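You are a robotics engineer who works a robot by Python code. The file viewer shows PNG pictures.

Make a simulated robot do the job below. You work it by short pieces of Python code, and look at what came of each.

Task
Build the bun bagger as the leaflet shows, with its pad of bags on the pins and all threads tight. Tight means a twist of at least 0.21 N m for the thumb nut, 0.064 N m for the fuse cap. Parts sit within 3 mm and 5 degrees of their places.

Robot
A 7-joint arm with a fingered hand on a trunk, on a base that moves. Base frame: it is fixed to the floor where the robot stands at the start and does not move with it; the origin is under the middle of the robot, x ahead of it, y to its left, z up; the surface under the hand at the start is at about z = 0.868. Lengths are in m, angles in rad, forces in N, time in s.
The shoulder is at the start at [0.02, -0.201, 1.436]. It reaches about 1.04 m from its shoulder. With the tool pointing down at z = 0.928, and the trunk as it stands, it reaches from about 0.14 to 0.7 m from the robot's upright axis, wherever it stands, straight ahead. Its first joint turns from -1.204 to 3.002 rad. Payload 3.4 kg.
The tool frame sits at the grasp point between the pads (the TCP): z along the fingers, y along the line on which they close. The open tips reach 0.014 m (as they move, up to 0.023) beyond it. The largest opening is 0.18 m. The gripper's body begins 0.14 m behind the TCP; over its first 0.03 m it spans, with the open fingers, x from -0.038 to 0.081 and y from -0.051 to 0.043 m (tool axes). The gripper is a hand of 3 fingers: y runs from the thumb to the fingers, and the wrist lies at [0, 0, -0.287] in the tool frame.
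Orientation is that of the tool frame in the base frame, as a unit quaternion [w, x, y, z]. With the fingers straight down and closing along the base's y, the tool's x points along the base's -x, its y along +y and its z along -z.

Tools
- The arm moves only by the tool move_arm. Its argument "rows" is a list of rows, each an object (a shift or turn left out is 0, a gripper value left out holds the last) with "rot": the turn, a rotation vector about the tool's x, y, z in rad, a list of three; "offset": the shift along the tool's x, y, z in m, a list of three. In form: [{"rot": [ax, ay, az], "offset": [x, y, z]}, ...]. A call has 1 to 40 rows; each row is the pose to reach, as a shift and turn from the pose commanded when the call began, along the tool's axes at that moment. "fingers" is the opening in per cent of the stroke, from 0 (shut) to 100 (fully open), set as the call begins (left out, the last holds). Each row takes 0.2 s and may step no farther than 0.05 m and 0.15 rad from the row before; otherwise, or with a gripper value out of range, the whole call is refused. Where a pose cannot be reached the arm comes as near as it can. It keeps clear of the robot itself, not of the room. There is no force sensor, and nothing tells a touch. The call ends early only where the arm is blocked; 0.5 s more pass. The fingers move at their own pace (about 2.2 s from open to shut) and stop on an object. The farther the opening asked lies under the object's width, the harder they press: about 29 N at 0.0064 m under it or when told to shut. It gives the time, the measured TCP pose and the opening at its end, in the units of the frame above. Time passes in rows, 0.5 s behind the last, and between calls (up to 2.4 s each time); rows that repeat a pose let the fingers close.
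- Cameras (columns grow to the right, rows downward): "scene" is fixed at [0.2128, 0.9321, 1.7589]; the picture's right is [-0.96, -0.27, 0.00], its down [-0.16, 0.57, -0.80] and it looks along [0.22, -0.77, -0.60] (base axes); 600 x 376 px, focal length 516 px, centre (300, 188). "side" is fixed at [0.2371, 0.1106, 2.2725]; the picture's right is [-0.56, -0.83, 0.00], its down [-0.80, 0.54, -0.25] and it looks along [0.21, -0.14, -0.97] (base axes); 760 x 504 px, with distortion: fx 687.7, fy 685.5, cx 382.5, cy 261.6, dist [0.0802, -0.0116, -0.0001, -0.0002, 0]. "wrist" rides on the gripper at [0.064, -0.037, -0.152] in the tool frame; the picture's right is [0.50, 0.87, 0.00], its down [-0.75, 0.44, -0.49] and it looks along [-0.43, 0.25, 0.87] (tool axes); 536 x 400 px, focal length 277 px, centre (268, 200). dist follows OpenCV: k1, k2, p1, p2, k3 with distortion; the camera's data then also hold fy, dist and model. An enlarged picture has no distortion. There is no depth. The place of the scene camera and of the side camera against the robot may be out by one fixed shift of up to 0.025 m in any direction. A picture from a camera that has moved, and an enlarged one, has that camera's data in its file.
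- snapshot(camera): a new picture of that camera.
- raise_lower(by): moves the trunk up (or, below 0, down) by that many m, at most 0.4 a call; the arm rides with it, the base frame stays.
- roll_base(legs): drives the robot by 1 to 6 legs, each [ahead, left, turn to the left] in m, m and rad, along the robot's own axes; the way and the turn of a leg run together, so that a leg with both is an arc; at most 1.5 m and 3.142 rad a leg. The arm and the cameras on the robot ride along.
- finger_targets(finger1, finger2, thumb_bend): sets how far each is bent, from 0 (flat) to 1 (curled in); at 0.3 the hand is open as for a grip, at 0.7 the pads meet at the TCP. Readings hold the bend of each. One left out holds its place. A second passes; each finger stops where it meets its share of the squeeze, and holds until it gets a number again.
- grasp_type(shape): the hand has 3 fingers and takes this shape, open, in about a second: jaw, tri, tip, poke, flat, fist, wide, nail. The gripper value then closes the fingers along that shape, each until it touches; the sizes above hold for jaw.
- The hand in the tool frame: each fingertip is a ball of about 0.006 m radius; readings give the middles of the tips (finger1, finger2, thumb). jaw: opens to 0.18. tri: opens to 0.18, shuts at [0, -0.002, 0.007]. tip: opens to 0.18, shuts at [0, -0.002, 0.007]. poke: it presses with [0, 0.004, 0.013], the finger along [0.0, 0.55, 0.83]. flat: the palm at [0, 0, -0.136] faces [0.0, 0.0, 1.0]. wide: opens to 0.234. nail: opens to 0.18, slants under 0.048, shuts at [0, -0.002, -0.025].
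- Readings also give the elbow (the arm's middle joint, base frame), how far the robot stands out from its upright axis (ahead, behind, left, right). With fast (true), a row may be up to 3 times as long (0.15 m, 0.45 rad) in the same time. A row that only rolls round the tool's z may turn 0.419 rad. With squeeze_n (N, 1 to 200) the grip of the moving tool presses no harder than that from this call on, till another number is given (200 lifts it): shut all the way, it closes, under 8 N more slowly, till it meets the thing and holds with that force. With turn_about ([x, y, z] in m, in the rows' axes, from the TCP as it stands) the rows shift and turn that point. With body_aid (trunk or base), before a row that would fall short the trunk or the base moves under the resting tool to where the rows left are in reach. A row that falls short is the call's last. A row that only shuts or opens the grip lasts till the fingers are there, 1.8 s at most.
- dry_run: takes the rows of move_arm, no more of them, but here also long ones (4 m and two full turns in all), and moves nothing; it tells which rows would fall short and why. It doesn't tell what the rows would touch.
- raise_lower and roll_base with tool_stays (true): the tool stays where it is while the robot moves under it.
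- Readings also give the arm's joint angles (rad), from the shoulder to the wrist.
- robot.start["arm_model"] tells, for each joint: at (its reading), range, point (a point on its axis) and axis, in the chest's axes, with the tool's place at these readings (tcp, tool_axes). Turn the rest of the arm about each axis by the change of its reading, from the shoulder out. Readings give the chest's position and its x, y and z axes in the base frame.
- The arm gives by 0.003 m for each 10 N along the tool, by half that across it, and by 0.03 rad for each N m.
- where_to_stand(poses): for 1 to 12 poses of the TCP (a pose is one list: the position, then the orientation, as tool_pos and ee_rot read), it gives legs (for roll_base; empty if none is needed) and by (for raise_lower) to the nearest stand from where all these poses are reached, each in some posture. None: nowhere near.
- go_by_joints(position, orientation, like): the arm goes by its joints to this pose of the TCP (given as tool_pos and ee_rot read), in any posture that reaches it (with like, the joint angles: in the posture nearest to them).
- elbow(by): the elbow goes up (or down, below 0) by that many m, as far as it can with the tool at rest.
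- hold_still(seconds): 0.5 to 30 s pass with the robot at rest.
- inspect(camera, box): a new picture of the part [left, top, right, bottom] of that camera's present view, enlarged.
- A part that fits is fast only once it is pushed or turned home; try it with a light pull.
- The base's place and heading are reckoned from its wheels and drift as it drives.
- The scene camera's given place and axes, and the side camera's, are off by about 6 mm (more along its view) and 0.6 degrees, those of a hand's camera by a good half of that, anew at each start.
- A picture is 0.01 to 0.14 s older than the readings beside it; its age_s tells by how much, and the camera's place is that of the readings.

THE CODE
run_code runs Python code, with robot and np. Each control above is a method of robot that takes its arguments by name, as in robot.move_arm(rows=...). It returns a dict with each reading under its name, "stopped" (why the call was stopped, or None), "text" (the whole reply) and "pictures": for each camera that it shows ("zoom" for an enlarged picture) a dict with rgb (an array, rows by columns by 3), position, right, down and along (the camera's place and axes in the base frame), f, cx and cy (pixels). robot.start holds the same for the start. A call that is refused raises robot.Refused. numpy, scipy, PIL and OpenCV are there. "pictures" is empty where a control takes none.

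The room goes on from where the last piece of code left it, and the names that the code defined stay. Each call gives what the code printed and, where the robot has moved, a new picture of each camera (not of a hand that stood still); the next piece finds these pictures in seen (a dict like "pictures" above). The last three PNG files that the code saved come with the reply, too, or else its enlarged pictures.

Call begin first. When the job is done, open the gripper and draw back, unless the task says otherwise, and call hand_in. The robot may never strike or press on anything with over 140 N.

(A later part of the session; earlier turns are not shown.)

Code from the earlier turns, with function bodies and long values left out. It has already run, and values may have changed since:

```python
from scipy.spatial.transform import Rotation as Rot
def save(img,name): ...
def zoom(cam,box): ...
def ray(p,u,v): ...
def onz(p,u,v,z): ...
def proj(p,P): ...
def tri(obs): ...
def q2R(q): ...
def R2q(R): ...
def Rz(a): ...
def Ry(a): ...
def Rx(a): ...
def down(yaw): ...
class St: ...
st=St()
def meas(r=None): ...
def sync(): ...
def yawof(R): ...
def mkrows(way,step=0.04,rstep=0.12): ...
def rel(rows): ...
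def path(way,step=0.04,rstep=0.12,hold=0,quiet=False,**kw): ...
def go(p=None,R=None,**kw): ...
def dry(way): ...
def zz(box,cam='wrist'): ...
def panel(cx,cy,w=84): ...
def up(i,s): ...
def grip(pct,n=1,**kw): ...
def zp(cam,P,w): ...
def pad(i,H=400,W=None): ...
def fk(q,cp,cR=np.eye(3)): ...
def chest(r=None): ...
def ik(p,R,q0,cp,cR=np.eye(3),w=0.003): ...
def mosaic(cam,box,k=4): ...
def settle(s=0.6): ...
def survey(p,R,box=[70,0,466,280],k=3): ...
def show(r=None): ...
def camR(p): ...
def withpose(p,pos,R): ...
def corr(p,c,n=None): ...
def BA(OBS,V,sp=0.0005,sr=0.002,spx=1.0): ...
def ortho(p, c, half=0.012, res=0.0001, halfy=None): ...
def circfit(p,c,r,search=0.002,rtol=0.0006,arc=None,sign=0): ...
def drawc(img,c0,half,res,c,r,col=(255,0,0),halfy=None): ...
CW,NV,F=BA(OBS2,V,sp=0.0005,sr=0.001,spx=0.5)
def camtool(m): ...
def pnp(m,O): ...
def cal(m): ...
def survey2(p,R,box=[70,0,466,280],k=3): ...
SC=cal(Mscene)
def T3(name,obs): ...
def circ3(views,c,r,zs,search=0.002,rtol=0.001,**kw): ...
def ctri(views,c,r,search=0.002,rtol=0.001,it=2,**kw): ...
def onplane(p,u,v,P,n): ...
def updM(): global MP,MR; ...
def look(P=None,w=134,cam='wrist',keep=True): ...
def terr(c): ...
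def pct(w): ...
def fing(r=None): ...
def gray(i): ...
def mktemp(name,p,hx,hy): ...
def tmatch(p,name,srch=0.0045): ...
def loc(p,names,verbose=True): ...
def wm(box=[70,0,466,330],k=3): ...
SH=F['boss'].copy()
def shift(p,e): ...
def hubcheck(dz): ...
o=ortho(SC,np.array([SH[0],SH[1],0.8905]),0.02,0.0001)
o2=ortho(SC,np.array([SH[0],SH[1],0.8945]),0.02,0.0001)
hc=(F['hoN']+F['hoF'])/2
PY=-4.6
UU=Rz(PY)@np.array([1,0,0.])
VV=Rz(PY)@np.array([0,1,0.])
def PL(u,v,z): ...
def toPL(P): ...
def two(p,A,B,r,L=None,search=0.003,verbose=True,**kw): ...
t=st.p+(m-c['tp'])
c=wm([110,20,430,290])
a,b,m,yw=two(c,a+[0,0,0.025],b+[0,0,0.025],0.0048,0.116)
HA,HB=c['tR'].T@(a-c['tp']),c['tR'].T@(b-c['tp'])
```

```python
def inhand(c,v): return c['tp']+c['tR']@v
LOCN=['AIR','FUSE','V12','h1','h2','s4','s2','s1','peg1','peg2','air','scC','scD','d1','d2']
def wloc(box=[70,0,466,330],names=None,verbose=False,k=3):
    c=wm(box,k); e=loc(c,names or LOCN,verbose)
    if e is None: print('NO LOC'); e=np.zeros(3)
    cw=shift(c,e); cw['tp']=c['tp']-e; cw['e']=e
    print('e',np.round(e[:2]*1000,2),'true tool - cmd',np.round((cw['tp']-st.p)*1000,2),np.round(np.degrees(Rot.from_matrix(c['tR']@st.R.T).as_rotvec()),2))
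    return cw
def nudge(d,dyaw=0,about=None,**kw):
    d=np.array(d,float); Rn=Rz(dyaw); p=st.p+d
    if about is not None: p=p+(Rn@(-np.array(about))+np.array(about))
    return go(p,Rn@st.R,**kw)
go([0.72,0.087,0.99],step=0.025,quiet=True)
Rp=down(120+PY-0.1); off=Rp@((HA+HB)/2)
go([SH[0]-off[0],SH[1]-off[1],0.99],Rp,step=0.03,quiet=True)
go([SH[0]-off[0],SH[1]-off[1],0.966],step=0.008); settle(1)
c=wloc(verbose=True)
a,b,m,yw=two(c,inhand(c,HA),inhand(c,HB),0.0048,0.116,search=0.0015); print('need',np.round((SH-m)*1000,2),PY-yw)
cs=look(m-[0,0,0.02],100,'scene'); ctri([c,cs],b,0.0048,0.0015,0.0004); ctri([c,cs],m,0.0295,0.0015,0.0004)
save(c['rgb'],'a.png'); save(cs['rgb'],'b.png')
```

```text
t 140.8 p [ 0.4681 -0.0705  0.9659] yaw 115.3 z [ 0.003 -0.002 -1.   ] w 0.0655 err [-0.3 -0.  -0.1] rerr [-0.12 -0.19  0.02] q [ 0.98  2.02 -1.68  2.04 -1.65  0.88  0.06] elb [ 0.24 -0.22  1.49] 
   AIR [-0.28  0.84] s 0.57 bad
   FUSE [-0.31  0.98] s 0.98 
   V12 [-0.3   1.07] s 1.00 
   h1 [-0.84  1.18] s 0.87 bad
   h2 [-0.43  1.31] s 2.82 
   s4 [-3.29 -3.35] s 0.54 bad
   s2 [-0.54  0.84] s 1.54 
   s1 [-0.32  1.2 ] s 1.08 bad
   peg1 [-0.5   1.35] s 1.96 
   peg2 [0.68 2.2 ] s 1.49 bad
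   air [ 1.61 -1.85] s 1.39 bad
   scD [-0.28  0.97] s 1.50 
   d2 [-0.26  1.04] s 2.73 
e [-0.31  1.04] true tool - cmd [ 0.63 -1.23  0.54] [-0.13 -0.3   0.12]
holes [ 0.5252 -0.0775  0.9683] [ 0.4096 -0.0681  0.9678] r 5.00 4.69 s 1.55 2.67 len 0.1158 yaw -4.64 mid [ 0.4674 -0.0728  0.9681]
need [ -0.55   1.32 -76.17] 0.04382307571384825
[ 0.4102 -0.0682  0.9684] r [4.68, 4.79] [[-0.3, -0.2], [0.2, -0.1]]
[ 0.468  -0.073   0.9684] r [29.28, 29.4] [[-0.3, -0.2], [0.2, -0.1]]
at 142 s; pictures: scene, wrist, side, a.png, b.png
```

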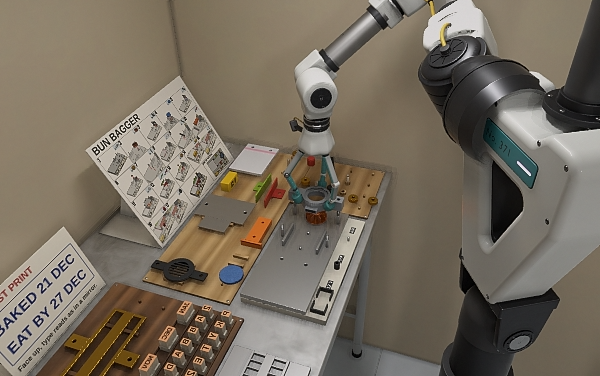

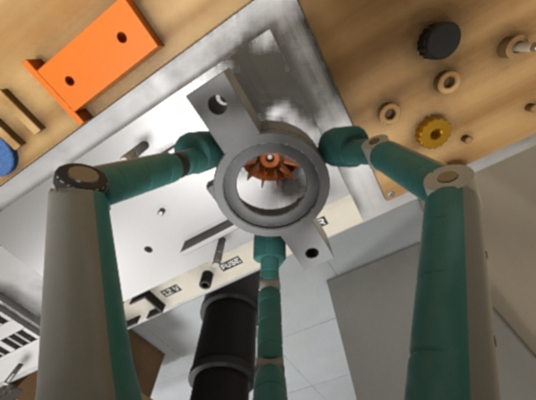

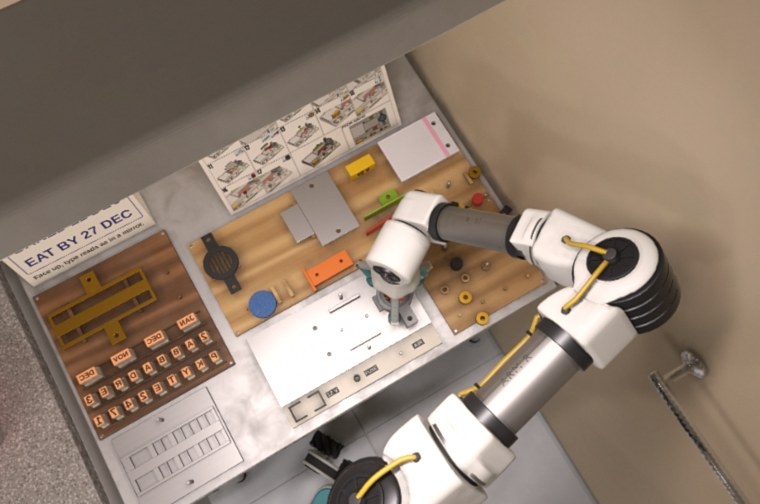

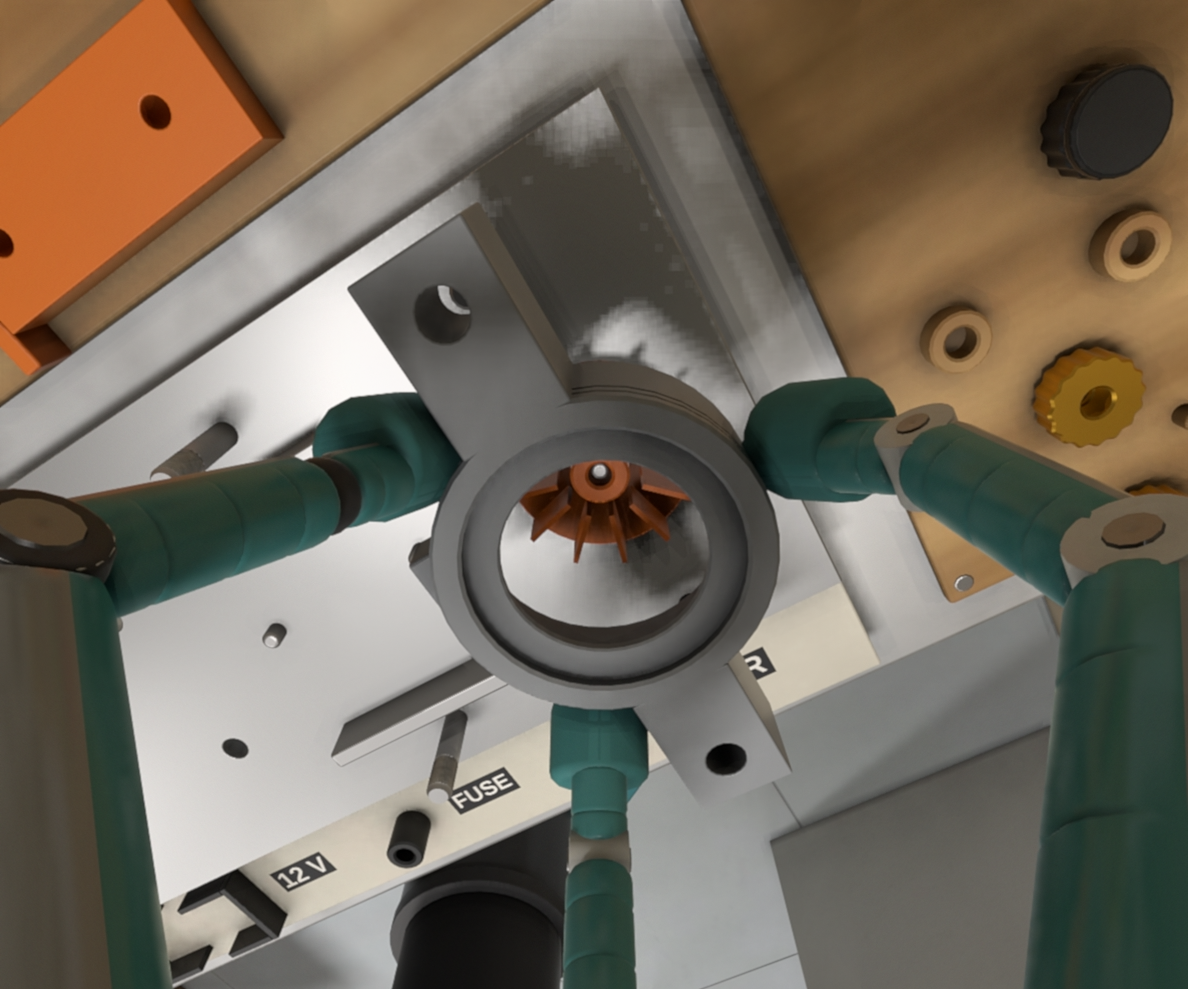

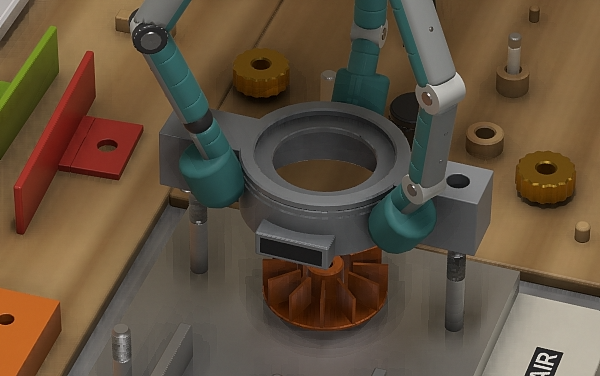

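```python
def descend(dz,step=0.002,lim=0.0025,chunk=0.004):
    # go down, stop when the arm is held up by more than lim
    c0=look(w=536); z0=c0['tp'][2]-st.p[2]; done=0
    while done<dz-1e-6:
        s=min(chunk,dz-done); go(st.p+[0,0,-s],step=step,quiet=True); done+=s
        c1=look(w=536); dzz=c1['tp'][2]-st.p[2]
        print('  z cmd %.4f held up %.1f mm, xy err'%(st.p[2],dzz*1000),np.round((c1['tp']-st.p)[:2]*1000,1),'rot',np.round(np.degrees(Rot.from_matrix(c1['tR']@st.R.T).as_rotvec()),2),'w',st.r['width'])
        if dzz>lim or st.r['stopped']: return False
    return True
nudge([-0.0008,0.0015,-0.003],quiet=True); settle()
c=wloc(); a,b,m,yw=two(c,inhand(c,HA),inhand(c,HB),0.0048,0.116,search=0.0015); need=SH-m; need[2]=0; print('need',np.round(need*1000,2),PY-yw)
if np.linalg.norm(need)<0.0012:
    nudge(need*0.7,quiet=True)
    descend(0.012)
c=wloc(); a,b,m,yw=two(c,inhand(c,HA),inhand(c,HB),0.0048,0.116,search=0.0015); print(m-c['tp'],SH-m)
save(np.hstack([pad(c['rgb'],800),pad(look(m-[0,0,0.02],100,'scene')['rgb'],800)]),'a.png')
```

```text
e [-0.43 -1.44] true tool - cmd [ 1.44 -0.44  0.55] [-0.22 -0.23  0.16]
holes [ 0.5252 -0.075   0.9653] [ 0.4096 -0.0655  0.9649] r 5.00 4.71 s 1.44 2.62 len 0.1158 yaw -4.67 mid [ 0.4674 -0.0702  0.9651]
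need [-0.52 -1.21  0.  ] 0.07127843524976285
e [-0.43 -1.43] true tool - cmd [ 1.44 -0.44  0.55] [-0.22 -0.23  0.16]
holes [ 0.5252 -0.075   0.9653] [ 0.4096 -0.0655  0.9649] r 5.04 4.71 s 1.43 2.62 len 0.1159 yaw -4.71 mid [ 0.4674 -0.0703  0.9651]
[-0.00165717 -0.00084266  0.00155002] [-0.00052628 -0.00116768 -0.07320285]
at 143 s; pictures: scene, wrist, side, a.png
```

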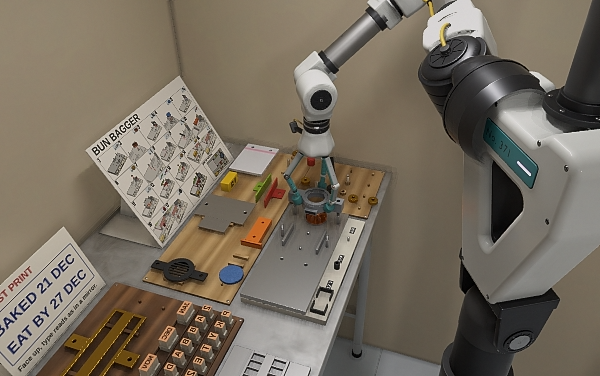

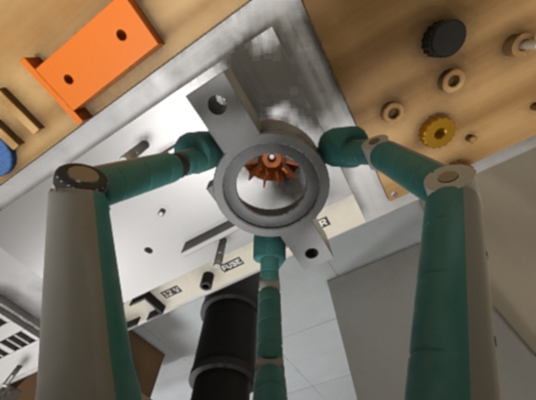

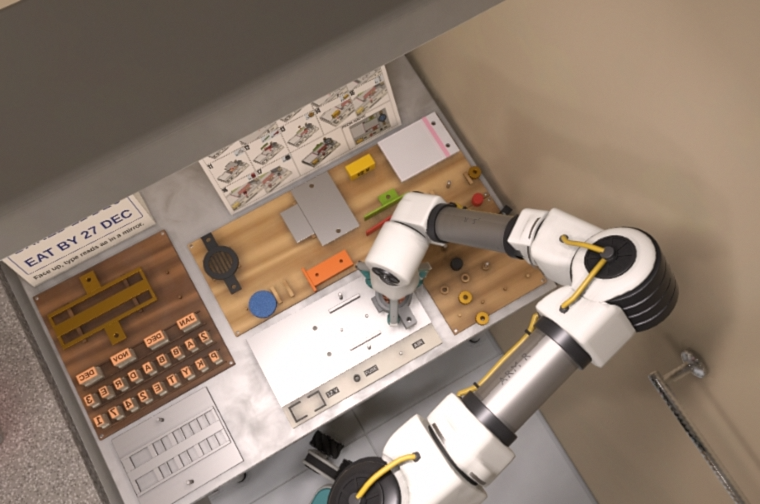

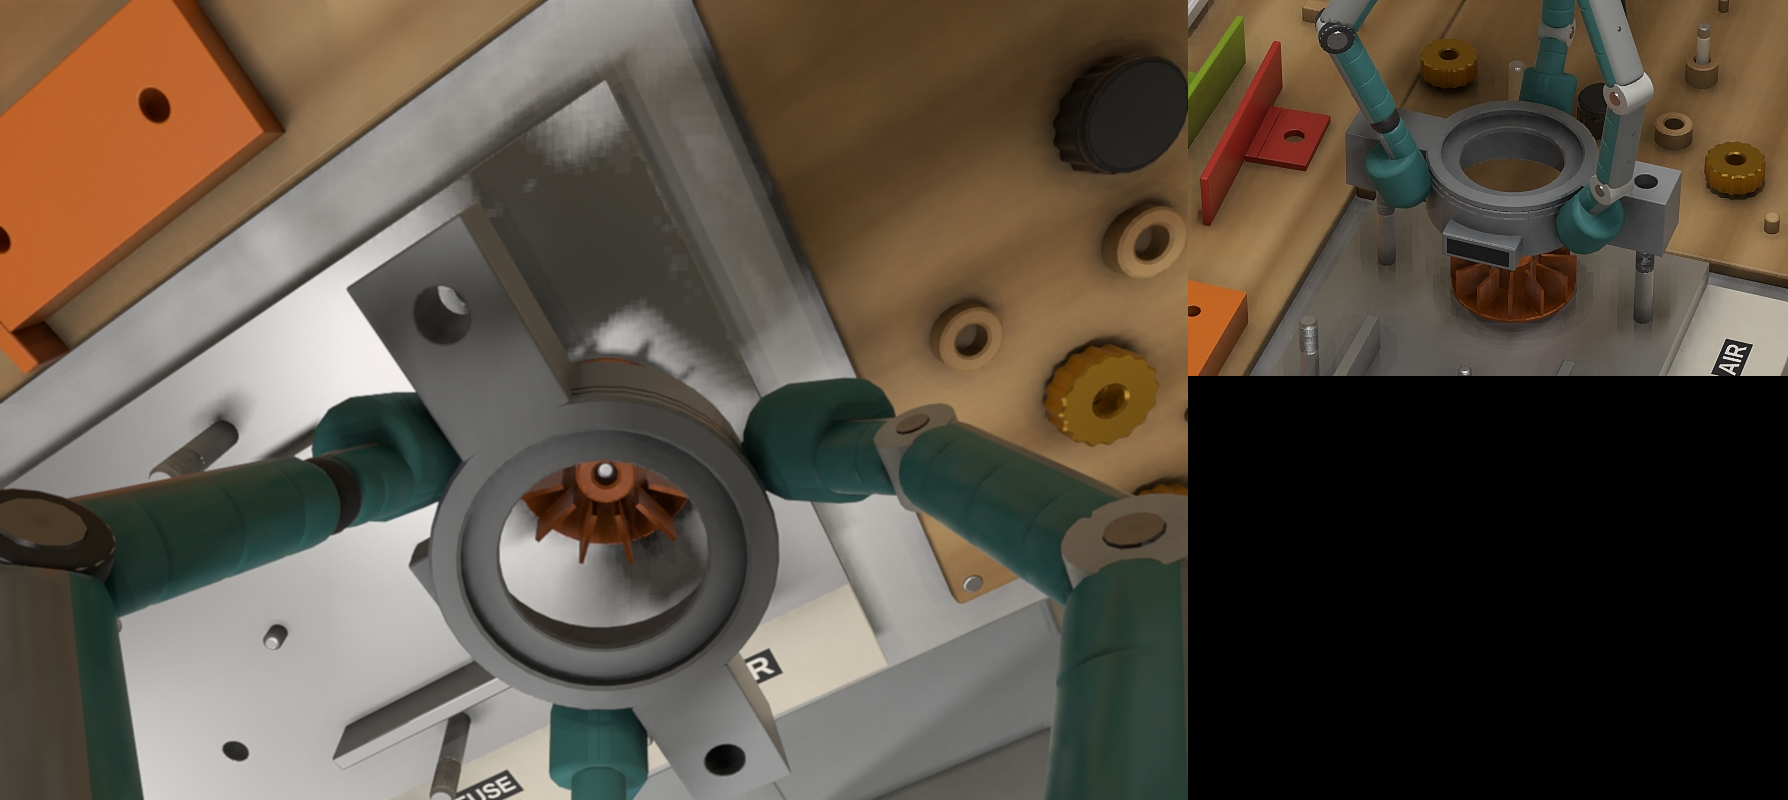

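```python
nudge([-0.0004,-0.0009,-0.001],quiet=True); settle()
c=wloc(); a,b,m,yw=two(c,inhand(c,HA),inhand(c,HB),0.0048,0.116,search=0.0015); need=SH-m; need[2]=0; print('need',np.round(need*1000,2),PY-yw)
nudge(need*0.5,quiet=True)
descend(0.012)
c=wloc(); a,b,m,yw=two(c,inhand(c,HA),inhand(c,HB),0.0048,0.116,search=0.0015); print(m-c['tp'],SH-m)
save(np.hstack([pad(c['rgb'],800),pad(look(m-[0,0,0.02],100,'scene')['rgb'],800)]),'a.png')
```

```text
e [ 0.64 -1.25] true tool - cmd [-0.3  -0.69 -1.16] [-0.18 -0.28  0.14]
holes [ 0.5231 -0.0762  0.9626] [ 0.4075 -0.0666  0.9622] r 4.98 4.70 s 1.56 2.63 len 0.1159 yaw -4.71 mid [ 0.4653 -0.0714  0.9624]
need [ 1.6  -0.04  0.  ] 0.1112705090232895
  z cmd 0.9580 held up -0.8 mm, xy err [ 0.3 -1.5] rot [-0.18 -0.21  0.18] w 0.0657
  z cmd 0.9540 held up 0.1 mm, xy err [ 0.5 -1.1] rot [-0.2  -0.07  0.09] w 0.0657
  z cmd 0.9500 held up -0.4 mm, xy err [ 1.2 -1.1] rot [-0.16 -0.18  0.16] w 0.0658
e [ 0.36 -0.59] true tool - cmd [ 0.89 -0.5  -0.44] [-0.16 -0.18  0.16]
holes [ 0.5253 -0.0761  0.952 ] [ 0.4097 -0.0666  0.9518] r 4.94 4.77 s 1.52 2.53 len 0.1165 yaw -4.71 mid [ 0.4675 -0.0713  0.9519]
[-0.00143122 -0.00091257  0.00234668] [-0.00060554 -0.00011621 -0.06000582]
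at 149 s; pictures: scene, wrist, side, a.png
```

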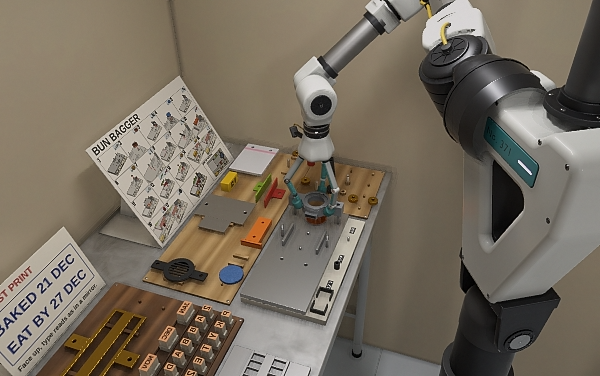

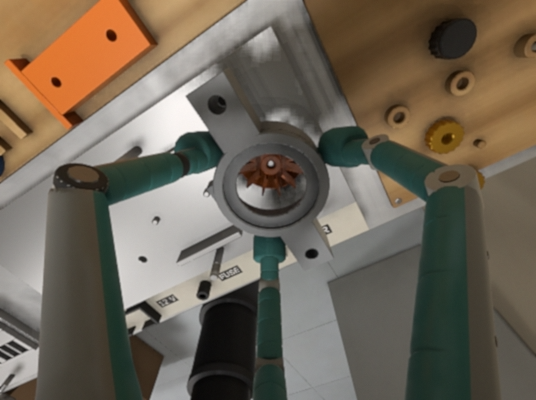

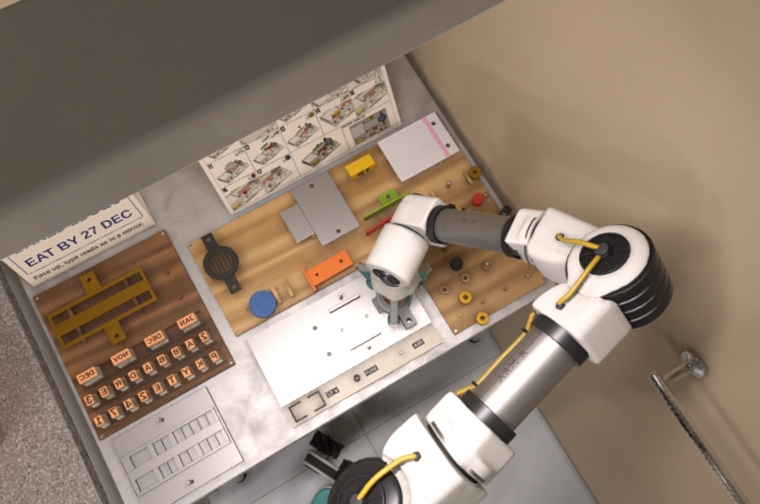

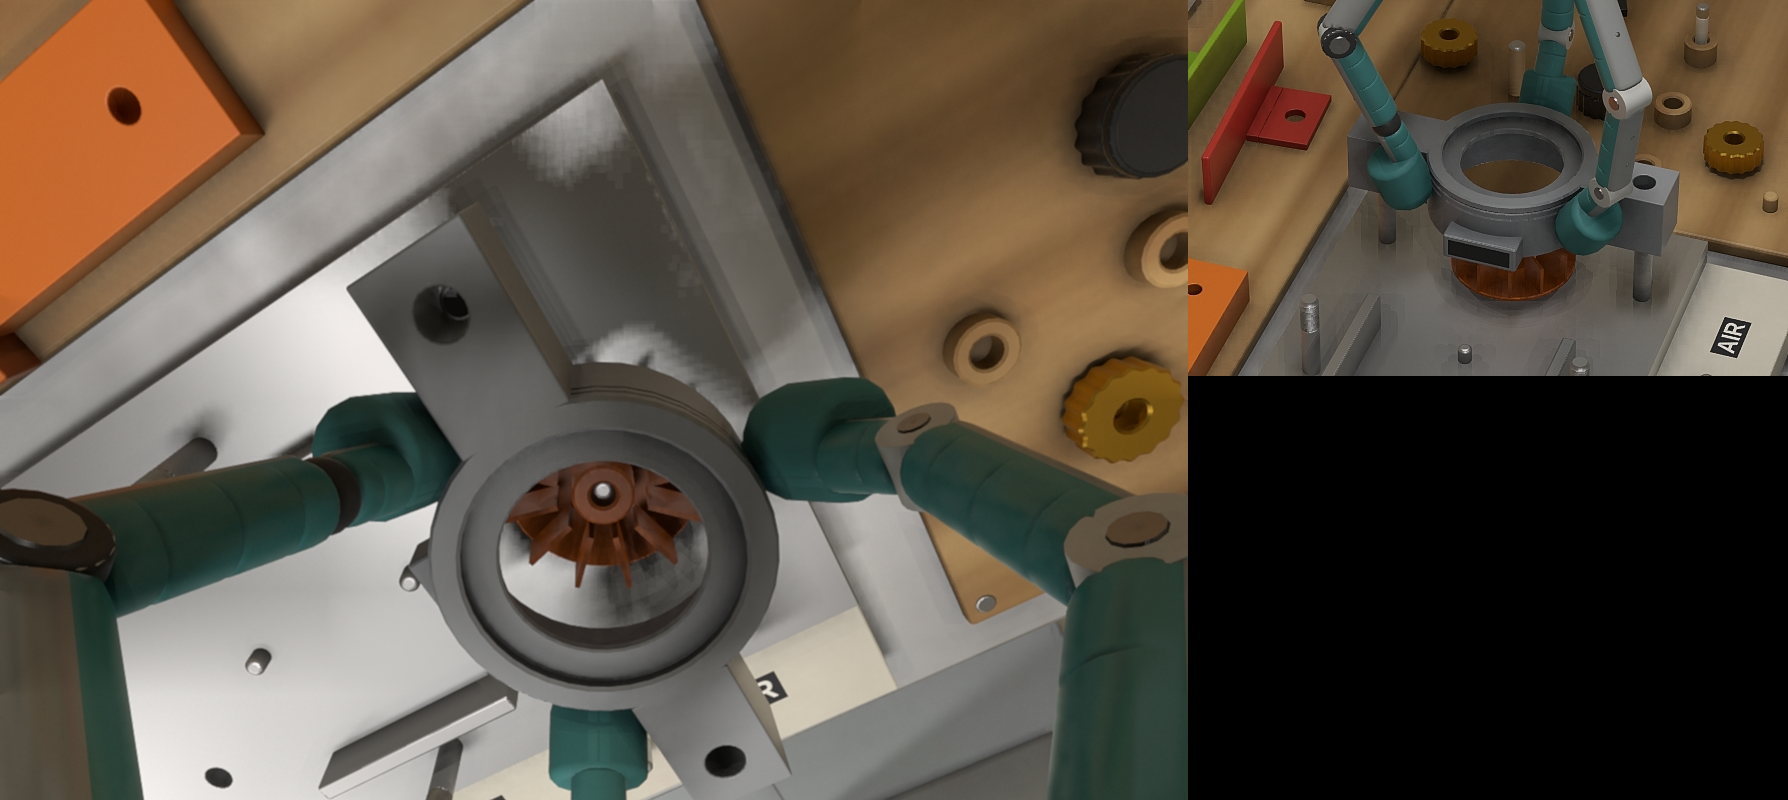

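```python
nudge([-0.0004,0,0],quiet=True)
ok=descend(0.028,chunk=0.007,step=0.0025)
if ok: descend(0.009,chunk=0.0015,lim=0.0018)
c=wloc(); a,b,m,yw=two(c,inhand(c,HA),inhand(c,HB),0.0048,0.116,search=0.0015); print(m-c['tp'],SH-m)
save(np.hstack([pad(c['rgb'],800),pad(look(m-[0,0,0.01],100,'scene')['rgb'],800)]),'a.png')
```

```text
z cmd 0.9430 held up -0.4 mm, xy err [-0.3 -1.6] rot [-0.16 -0.2   0.2 ] w 0.0658
  z cmd 0.9360 held up 1.3 mm, xy err [ 0.1 -1. ] rot [-0.14 -0.19  0.07] w 0.0658
  z cmd 0.9290 held up -0.8 mm, xy err [ 0.1 -1.2] rot [-0.1  -0.15  0.17] w 0.0658
  z cmd 0.9220 held up 0.7 mm, xy err [-0.8 -2.6] rot [-0.11 -0.27  0.18] w 0.0658
  z cmd 0.9205 held up 0.7 mm, xy err [ 0.2 -0.1] rot [-0.11 -0.26  0.12] w 0.0658
  z cmd 0.9190 held up 0.6 mm, xy err [-0.2  0.5] rot [-0.1  -0.25  0.15] w 0.0658
  z cmd 0.9175 held up -0.1 mm, xy err [-0.8 -0.5] rot [-0.25 -0.25  0.12] w 0.0658
  z cmd 0.9160 held up 1.1 mm, xy err [ 1.1 -1.1] rot [-0.09 -0.2   0.17] w 0.0658
  z cmd 0.9145 held up 1.4 mm, xy err [ 0.2 -1.7] rot [-0.16 -0.27  0.19] w 0.0658
  z cmd 0.9130 held up 2.7 mm, xy err [ 0.3 -1.7] rot [-0.17 -0.24  0.17] w 0.0658
e [-0.61 -1.05] true tool - cmd [ 0.91 -0.67  2.69] [-0.17 -0.24  0.17]
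holes [ 0.5252 -0.0766  0.9189] [ 0.4096 -0.0668  0.9185] r 4.81 5.01 s 1.45 1.47 len 0.1170 yaw -4.84 mid [ 0.4674 -0.0717  0.9187]
[-0.00113089 -0.00108776  0.00299915] [-0.00052102  0.00023414 -0.02678762]
at 156 s; pictures: scene, wrist, side, a.png
```

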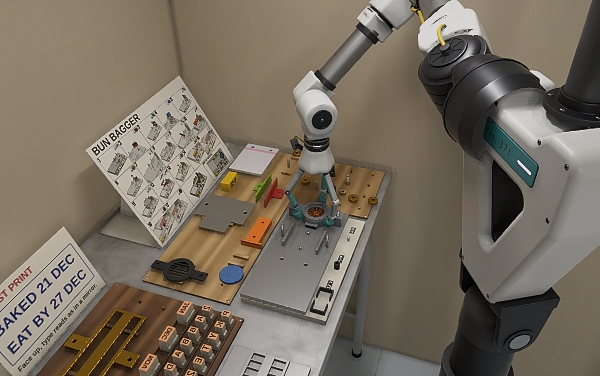

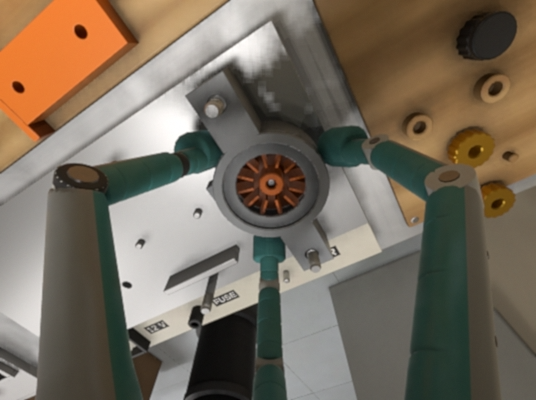

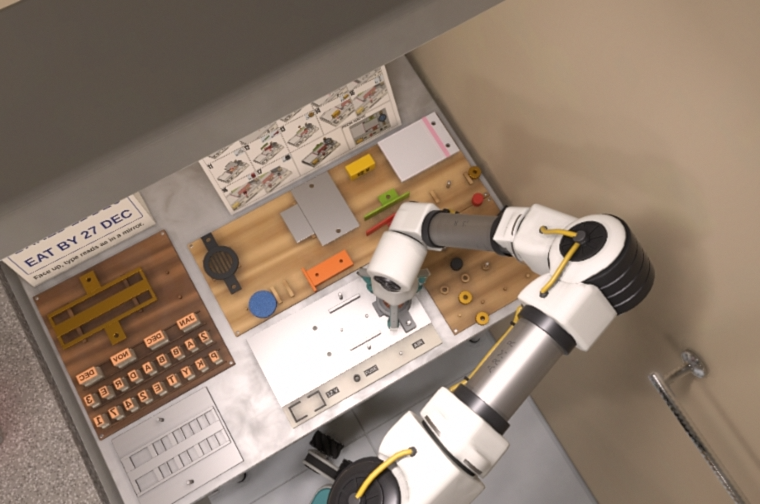

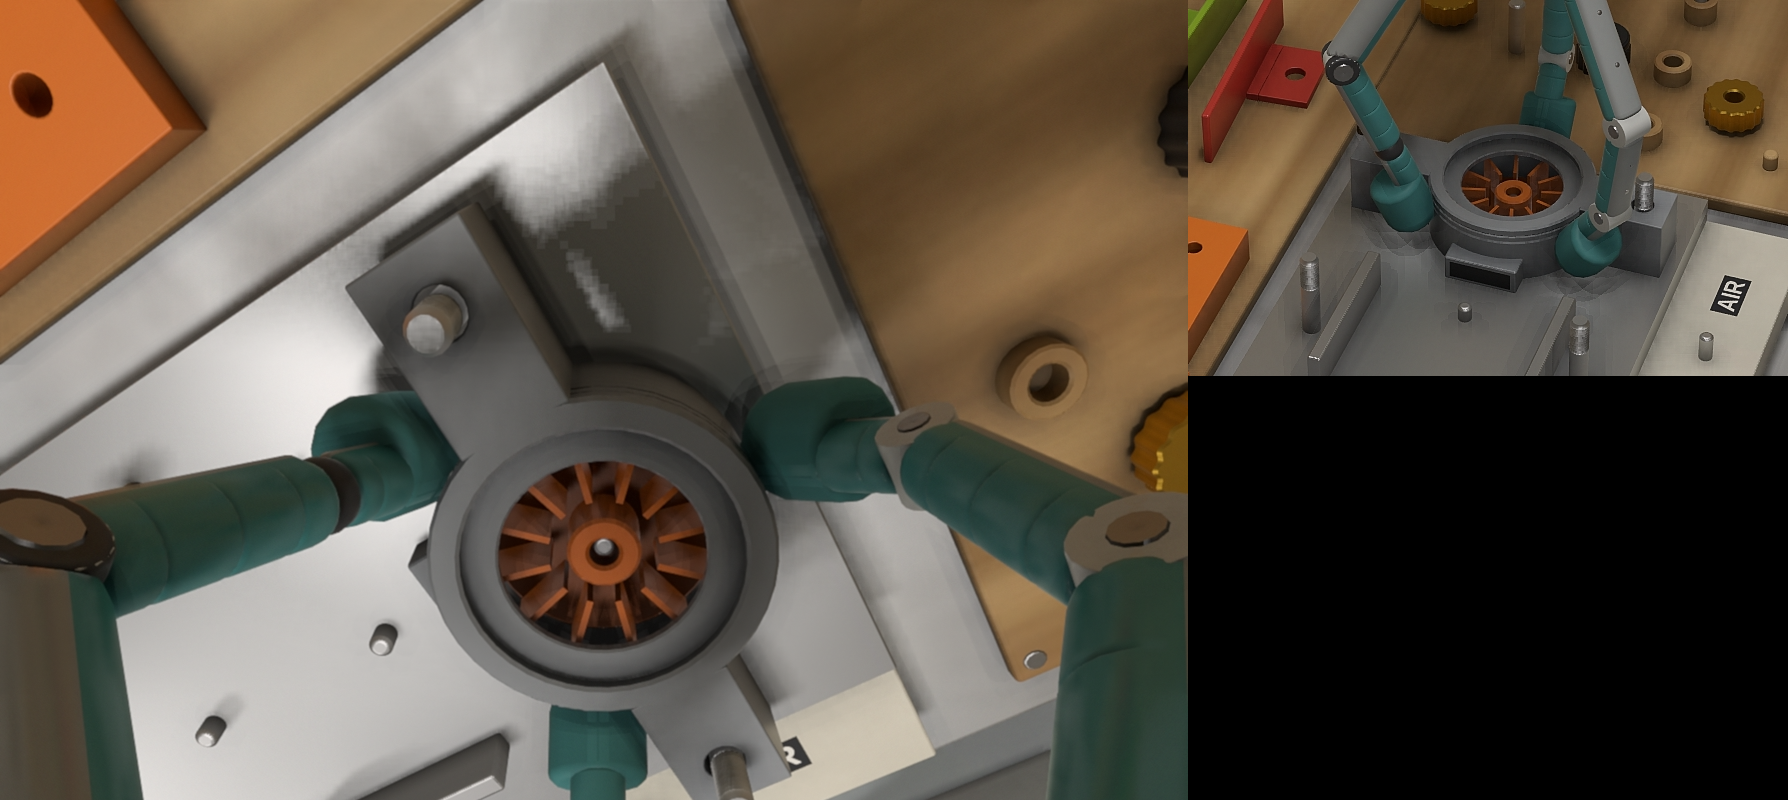

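```python
nudge([0,0,0.002],quiet=True); grip(pct(0.080),3)
nudge([0,0,0.045],step=0.012); settle()
c=wloc(); cs=look(SH+[0,0,0.02],100,'scene')
REC,rr=ctri([c,cs],[SH[0],SH[1],0.9185],0.0294,0.0015,0.0005)
ctri([c,cs],[SH[0],SH[1],0.914],0.0215,0.0015,0.0006)
print(circfit(c,F['s3'],0.0033,0.002,0.0004), F['s3'])
a=c['rgb']
go([0.55,0.03,0.97],quiet=True,fingers=pct(0.072))
fc=F['filt']
go([fc[0],fc[1],0.95],down(146),quiet=True)
go([fc[0],fc[1],0.905],step=0.015); settle()
c=wm([110,20,430,290]); terr(c); cs=look(fc,100,'scene')
ctri([c,cs],fc,0.0284,0.002,0.0006)
save(np.hstack([pad(c['rgb'],820),pad(cs['rgb'],820)]),'b.png')
save(np.hstack([ortho(p,fc,0.06,0.0002) for p in (c,cs)]),'c.png')
```

```text
t 159.7 p [ 0.4658 -0.0713  0.9594] yaw 115.3 z [ 0.004 -0.    -1.   ] w 0.0793 err [-1.8 -1.4 -0.6] rerr [-0.03 -0.25  0.02] q [ 0.98  2.01 -1.69  2.04 -1.66  0.87  0.06] elb [ 0.24 -0.22  1.48] 
e [-0.1   0.04] true tool - cmd [ 0.04 -0.83 -0.34] [-0.16 -0.27  0.08]
[ 0.4674 -0.0715  0.918 ] r [29.43, 29.46] [[0.2, 0.2], [-0.2, 0.0]]
[ 0.4673 -0.0714  0.9145] r [21.76, 21.88] [[0.1, 0.0], [-0.1, 0.0]]
(array([ 0.52435363, -0.07589128,  0.933     ]), np.float64(0.003047298345187301), np.float64(2.5672922134399414)) [ 0.52469737 -0.07609245  0.933     ]
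t 164.8 p [0.6155 0.1525 0.9047] yaw 146.1 z [-0.004 -0.001 -1.   ] w 0.0718 err [ 0.5  0.6 -0.3] rerr [-0.04  0.25  0.06] q [ 1.06  1.31 -1.52  1.73 -1.78  1.16 -0.05] elb [ 0.45 -0.12  1.34] 
camera-derived tool [0.6158 0.1513 0.9058] minus cmd [ 0.86 -0.6   0.77] [0.04 0.23 0.04]
[0.614  0.1514 0.8736] r [28.36, 28.33] [[-1.9, -1.9], [1.5, -0.9]]
at 165 s; pictures: scene, wrist, side, b.png, c.png
```

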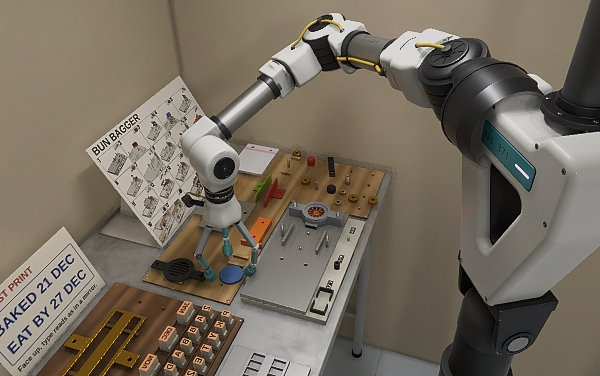

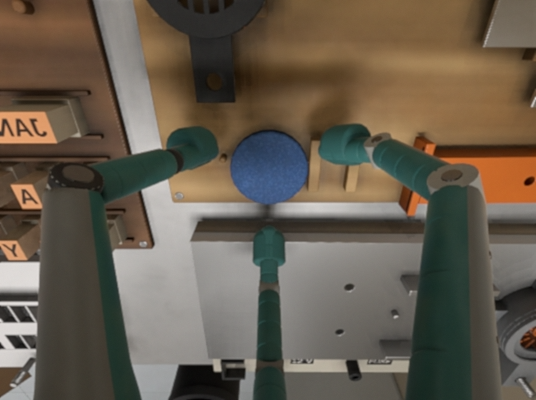

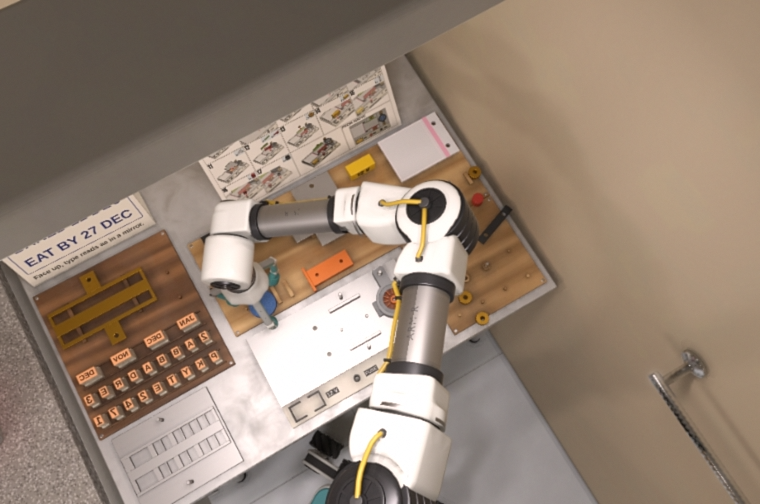

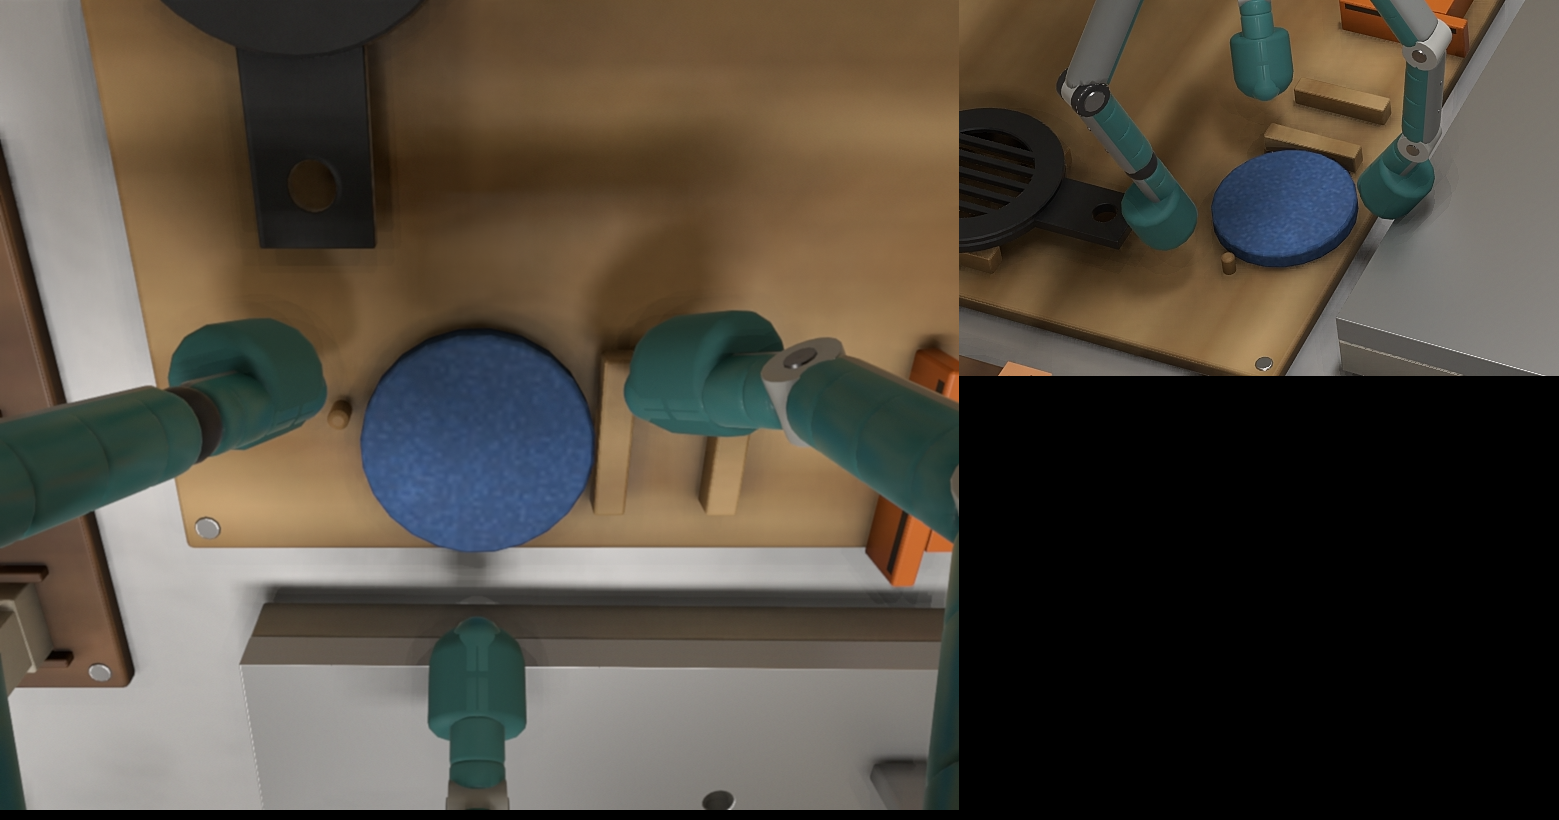

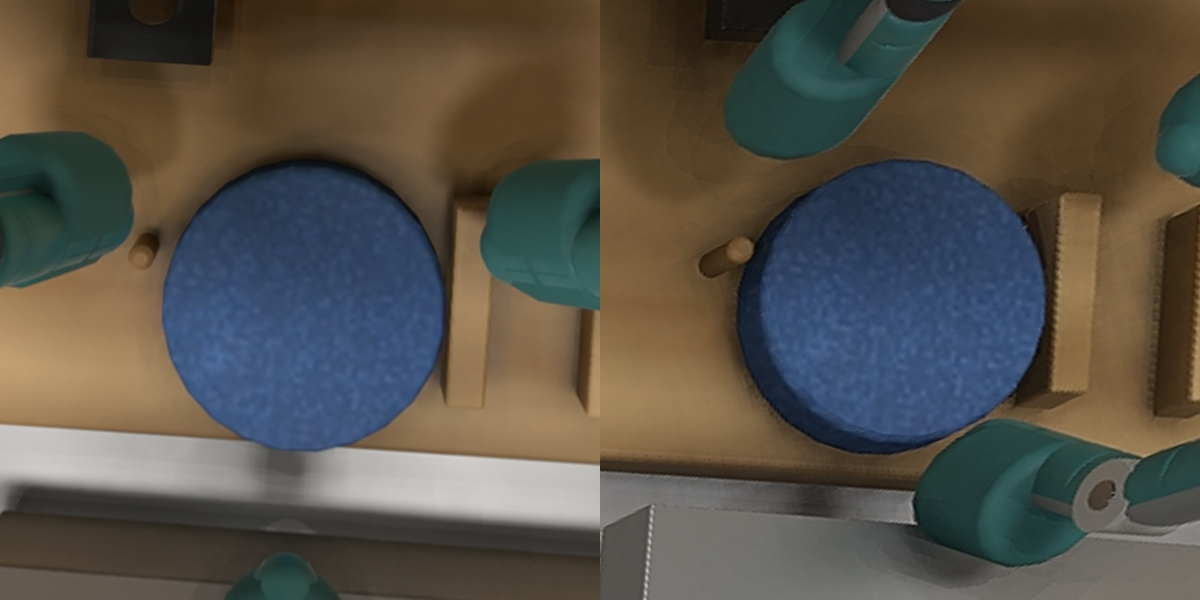

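```python
fc=np.array([0.6145,0.1517,0.873])
go([fc[0],fc[1],0.91],down(191),fingers=pct(0.066),quiet=True)
go([fc[0],fc[1],0.890],step=0.007); settle()
c=look(fc,200); terr(c); f_,r_,s_=circfit(c,fc,0.0284,0.003,0.0006); print(f_,r_,f_-c['tp'])
d=f_-c['tp']; d[2]=0; nudge(d*0.8,quiet=True)
descend(0.012,chunk=0.002,lim=0.0014)
c=look(fc,200); terr(c); f_,r_,s_=circfit(c,fc,0.0284,0.003,0.0006); print(f_,r_,f_-c['tp']); fing()
save(np.hstack([c['rgb'],pad(look(fc,100,'scene')['rgb'])]),'a.png')
```

```text
t 168.2 p [0.6135 0.1517 0.8908] yaw 191.0 z [-0.002 -0.    -1.   ] w 0.0655 err [-1.   0.   0.8] rerr [-0.01  0.11  0.02] q [ 1.03  1.3  -1.52  1.71 -1.8   1.13 -0.83] elb [ 0.45 -0.12  1.34] 
camera-derived tool [0.615  0.1506 0.8897] minus cmd [ 0.51 -1.11 -0.32] [ 0.06  0.07 -0.06]
[0.61438879 0.15097417 0.873     ] 0.028321241617425812 [-0.0006241   0.00038221 -0.01667778]
  z cmd 0.8880 held up 0.5 mm, xy err [ 1.1 -1.6] rot [0.1  0.27 0.02] w 0.0655
  z cmd 0.8860 held up -0.0 mm, xy err [ 3.  -1.9] rot [ 0.02  0.15 -0.12] w 0.0655
  z cmd 0.8840 held up -1.7 mm, xy err [ 1.6 -1. ] rot [ 0.02  0.22 -0.01] w 0.0655
  z cmd 0.8820 held up 0.1 mm, xy err [ 2.  -1.9] rot [ 0.09  0.08 -0.  ] w 0.0656
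  z cmd 0.8800 held up 2.2 mm, xy err [ 1.5 -0.6] rot [-0.08  0.08 -0.01] w 0.0663
camera-derived tool [0.6155 0.1514 0.8822] minus cmd [ 1.51 -0.64  2.22] [-0.08  0.08 -0.01]
[0.61473412 0.15149892 0.873     ] 0.02830901314861976 [-0.00077277  0.00012933 -0.0092169 ]
w 0.0663 bend [0.56, 0.55, 0.55] tips [[0.0337, 0.0201, 0.0066], [-0.0345, 0.0197, 0.0074], [-0.0004, -0.039, 0.0065]]
at 173 s; pictures: scene, wrist, side, a.png
```

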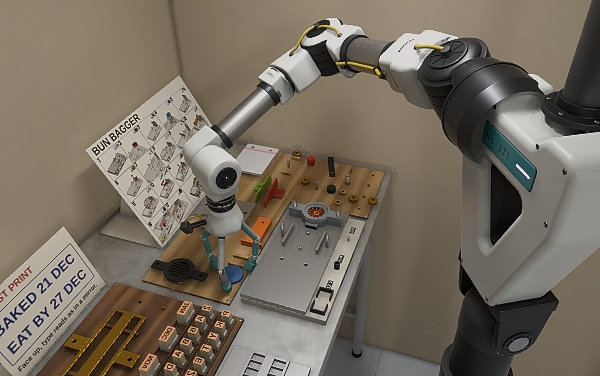

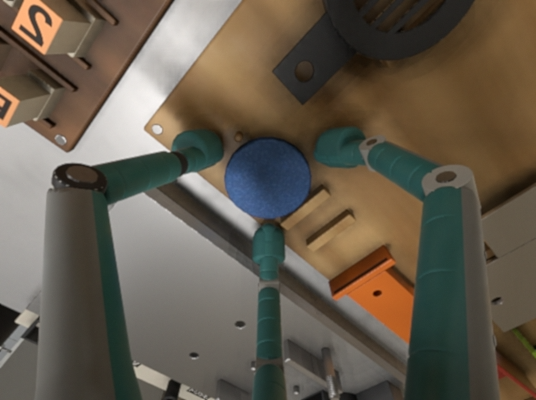

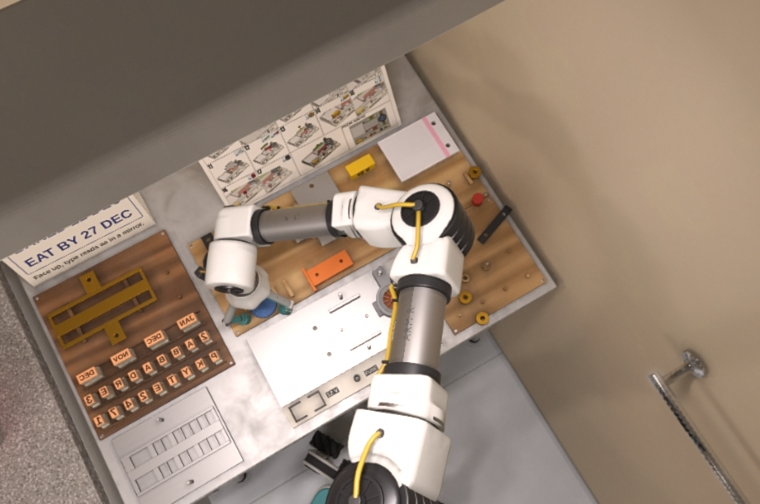

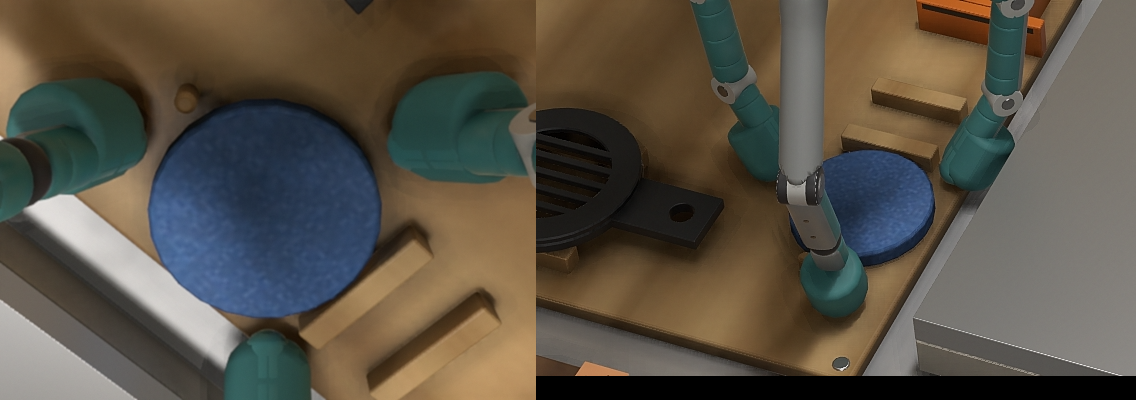

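```python
grip(0,1,squeeze_n=7); settle(1.0); fing()
c=look(fc,200); terr(c); a=c['rgb']; f_,r_,s_=circfit(c,fc,0.0284,0.003,0.0006); print(f_,r_,f_-c['tp'])
nudge([0,0,0.012],step=0.003); settle(); fing()
c=look(fc+[0,0,0.01],200); terr(c); f_,r_,s_=circfit(c,fc+[0,0,0.0105],0.0284,0.003,0.002); print(f_,r_,f_-c['tp'])
save(np.hstack([a,c['rgb'],pad(look(fc,100,'scene')['rgb'])]),'a.png')
```

```text
w 0.0541 bend [0.59, 0.58, 0.58] tips [[0.0272, 0.0157, 0.007], [-0.0291, 0.0169, 0.0068], [0.0001, -0.0333, 0.0068]]
camera-derived tool [0.6154 0.1513 0.8817] minus cmd [ 1.38 -0.73  1.72] [-0.08  0.09 -0.01]
[0.61427116 0.15120109 0.873     ] 0.028254579267717208 [-0.00111232 -0.00007439 -0.0087237 ]
t 176.6 p [0.6137 0.1534 0.8905] yaw 191.0 z [-0.004  0.002 -1.   ] w 0.0539 err [-0.3  1.4 -1.5] rerr [0.09 0.24 0.02] q [ 1.03  1.3  -1.51  1.71 -1.8   1.13 -0.83] elb [ 0.45 -0.12  1.34] 
w 0.0539 bend [0.59, 0.58, 0.58] tips [[0.027, 0.0147, 0.0065], [-0.0279, 0.016, 0.0067], [0.0001, -0.0333, 0.0068]]
camera-derived tool [0.6147 0.1505 0.8914] minus cmd [ 0.7  -1.51 -0.64] [ 0.    0.21 -0.12]
[0.61384364 0.15078511 0.8835    ] 0.02809627215357675 [-0.00085352  0.00028646 -0.0078632 ]
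at 177 s; pictures: scene, wrist, side, a.png
```

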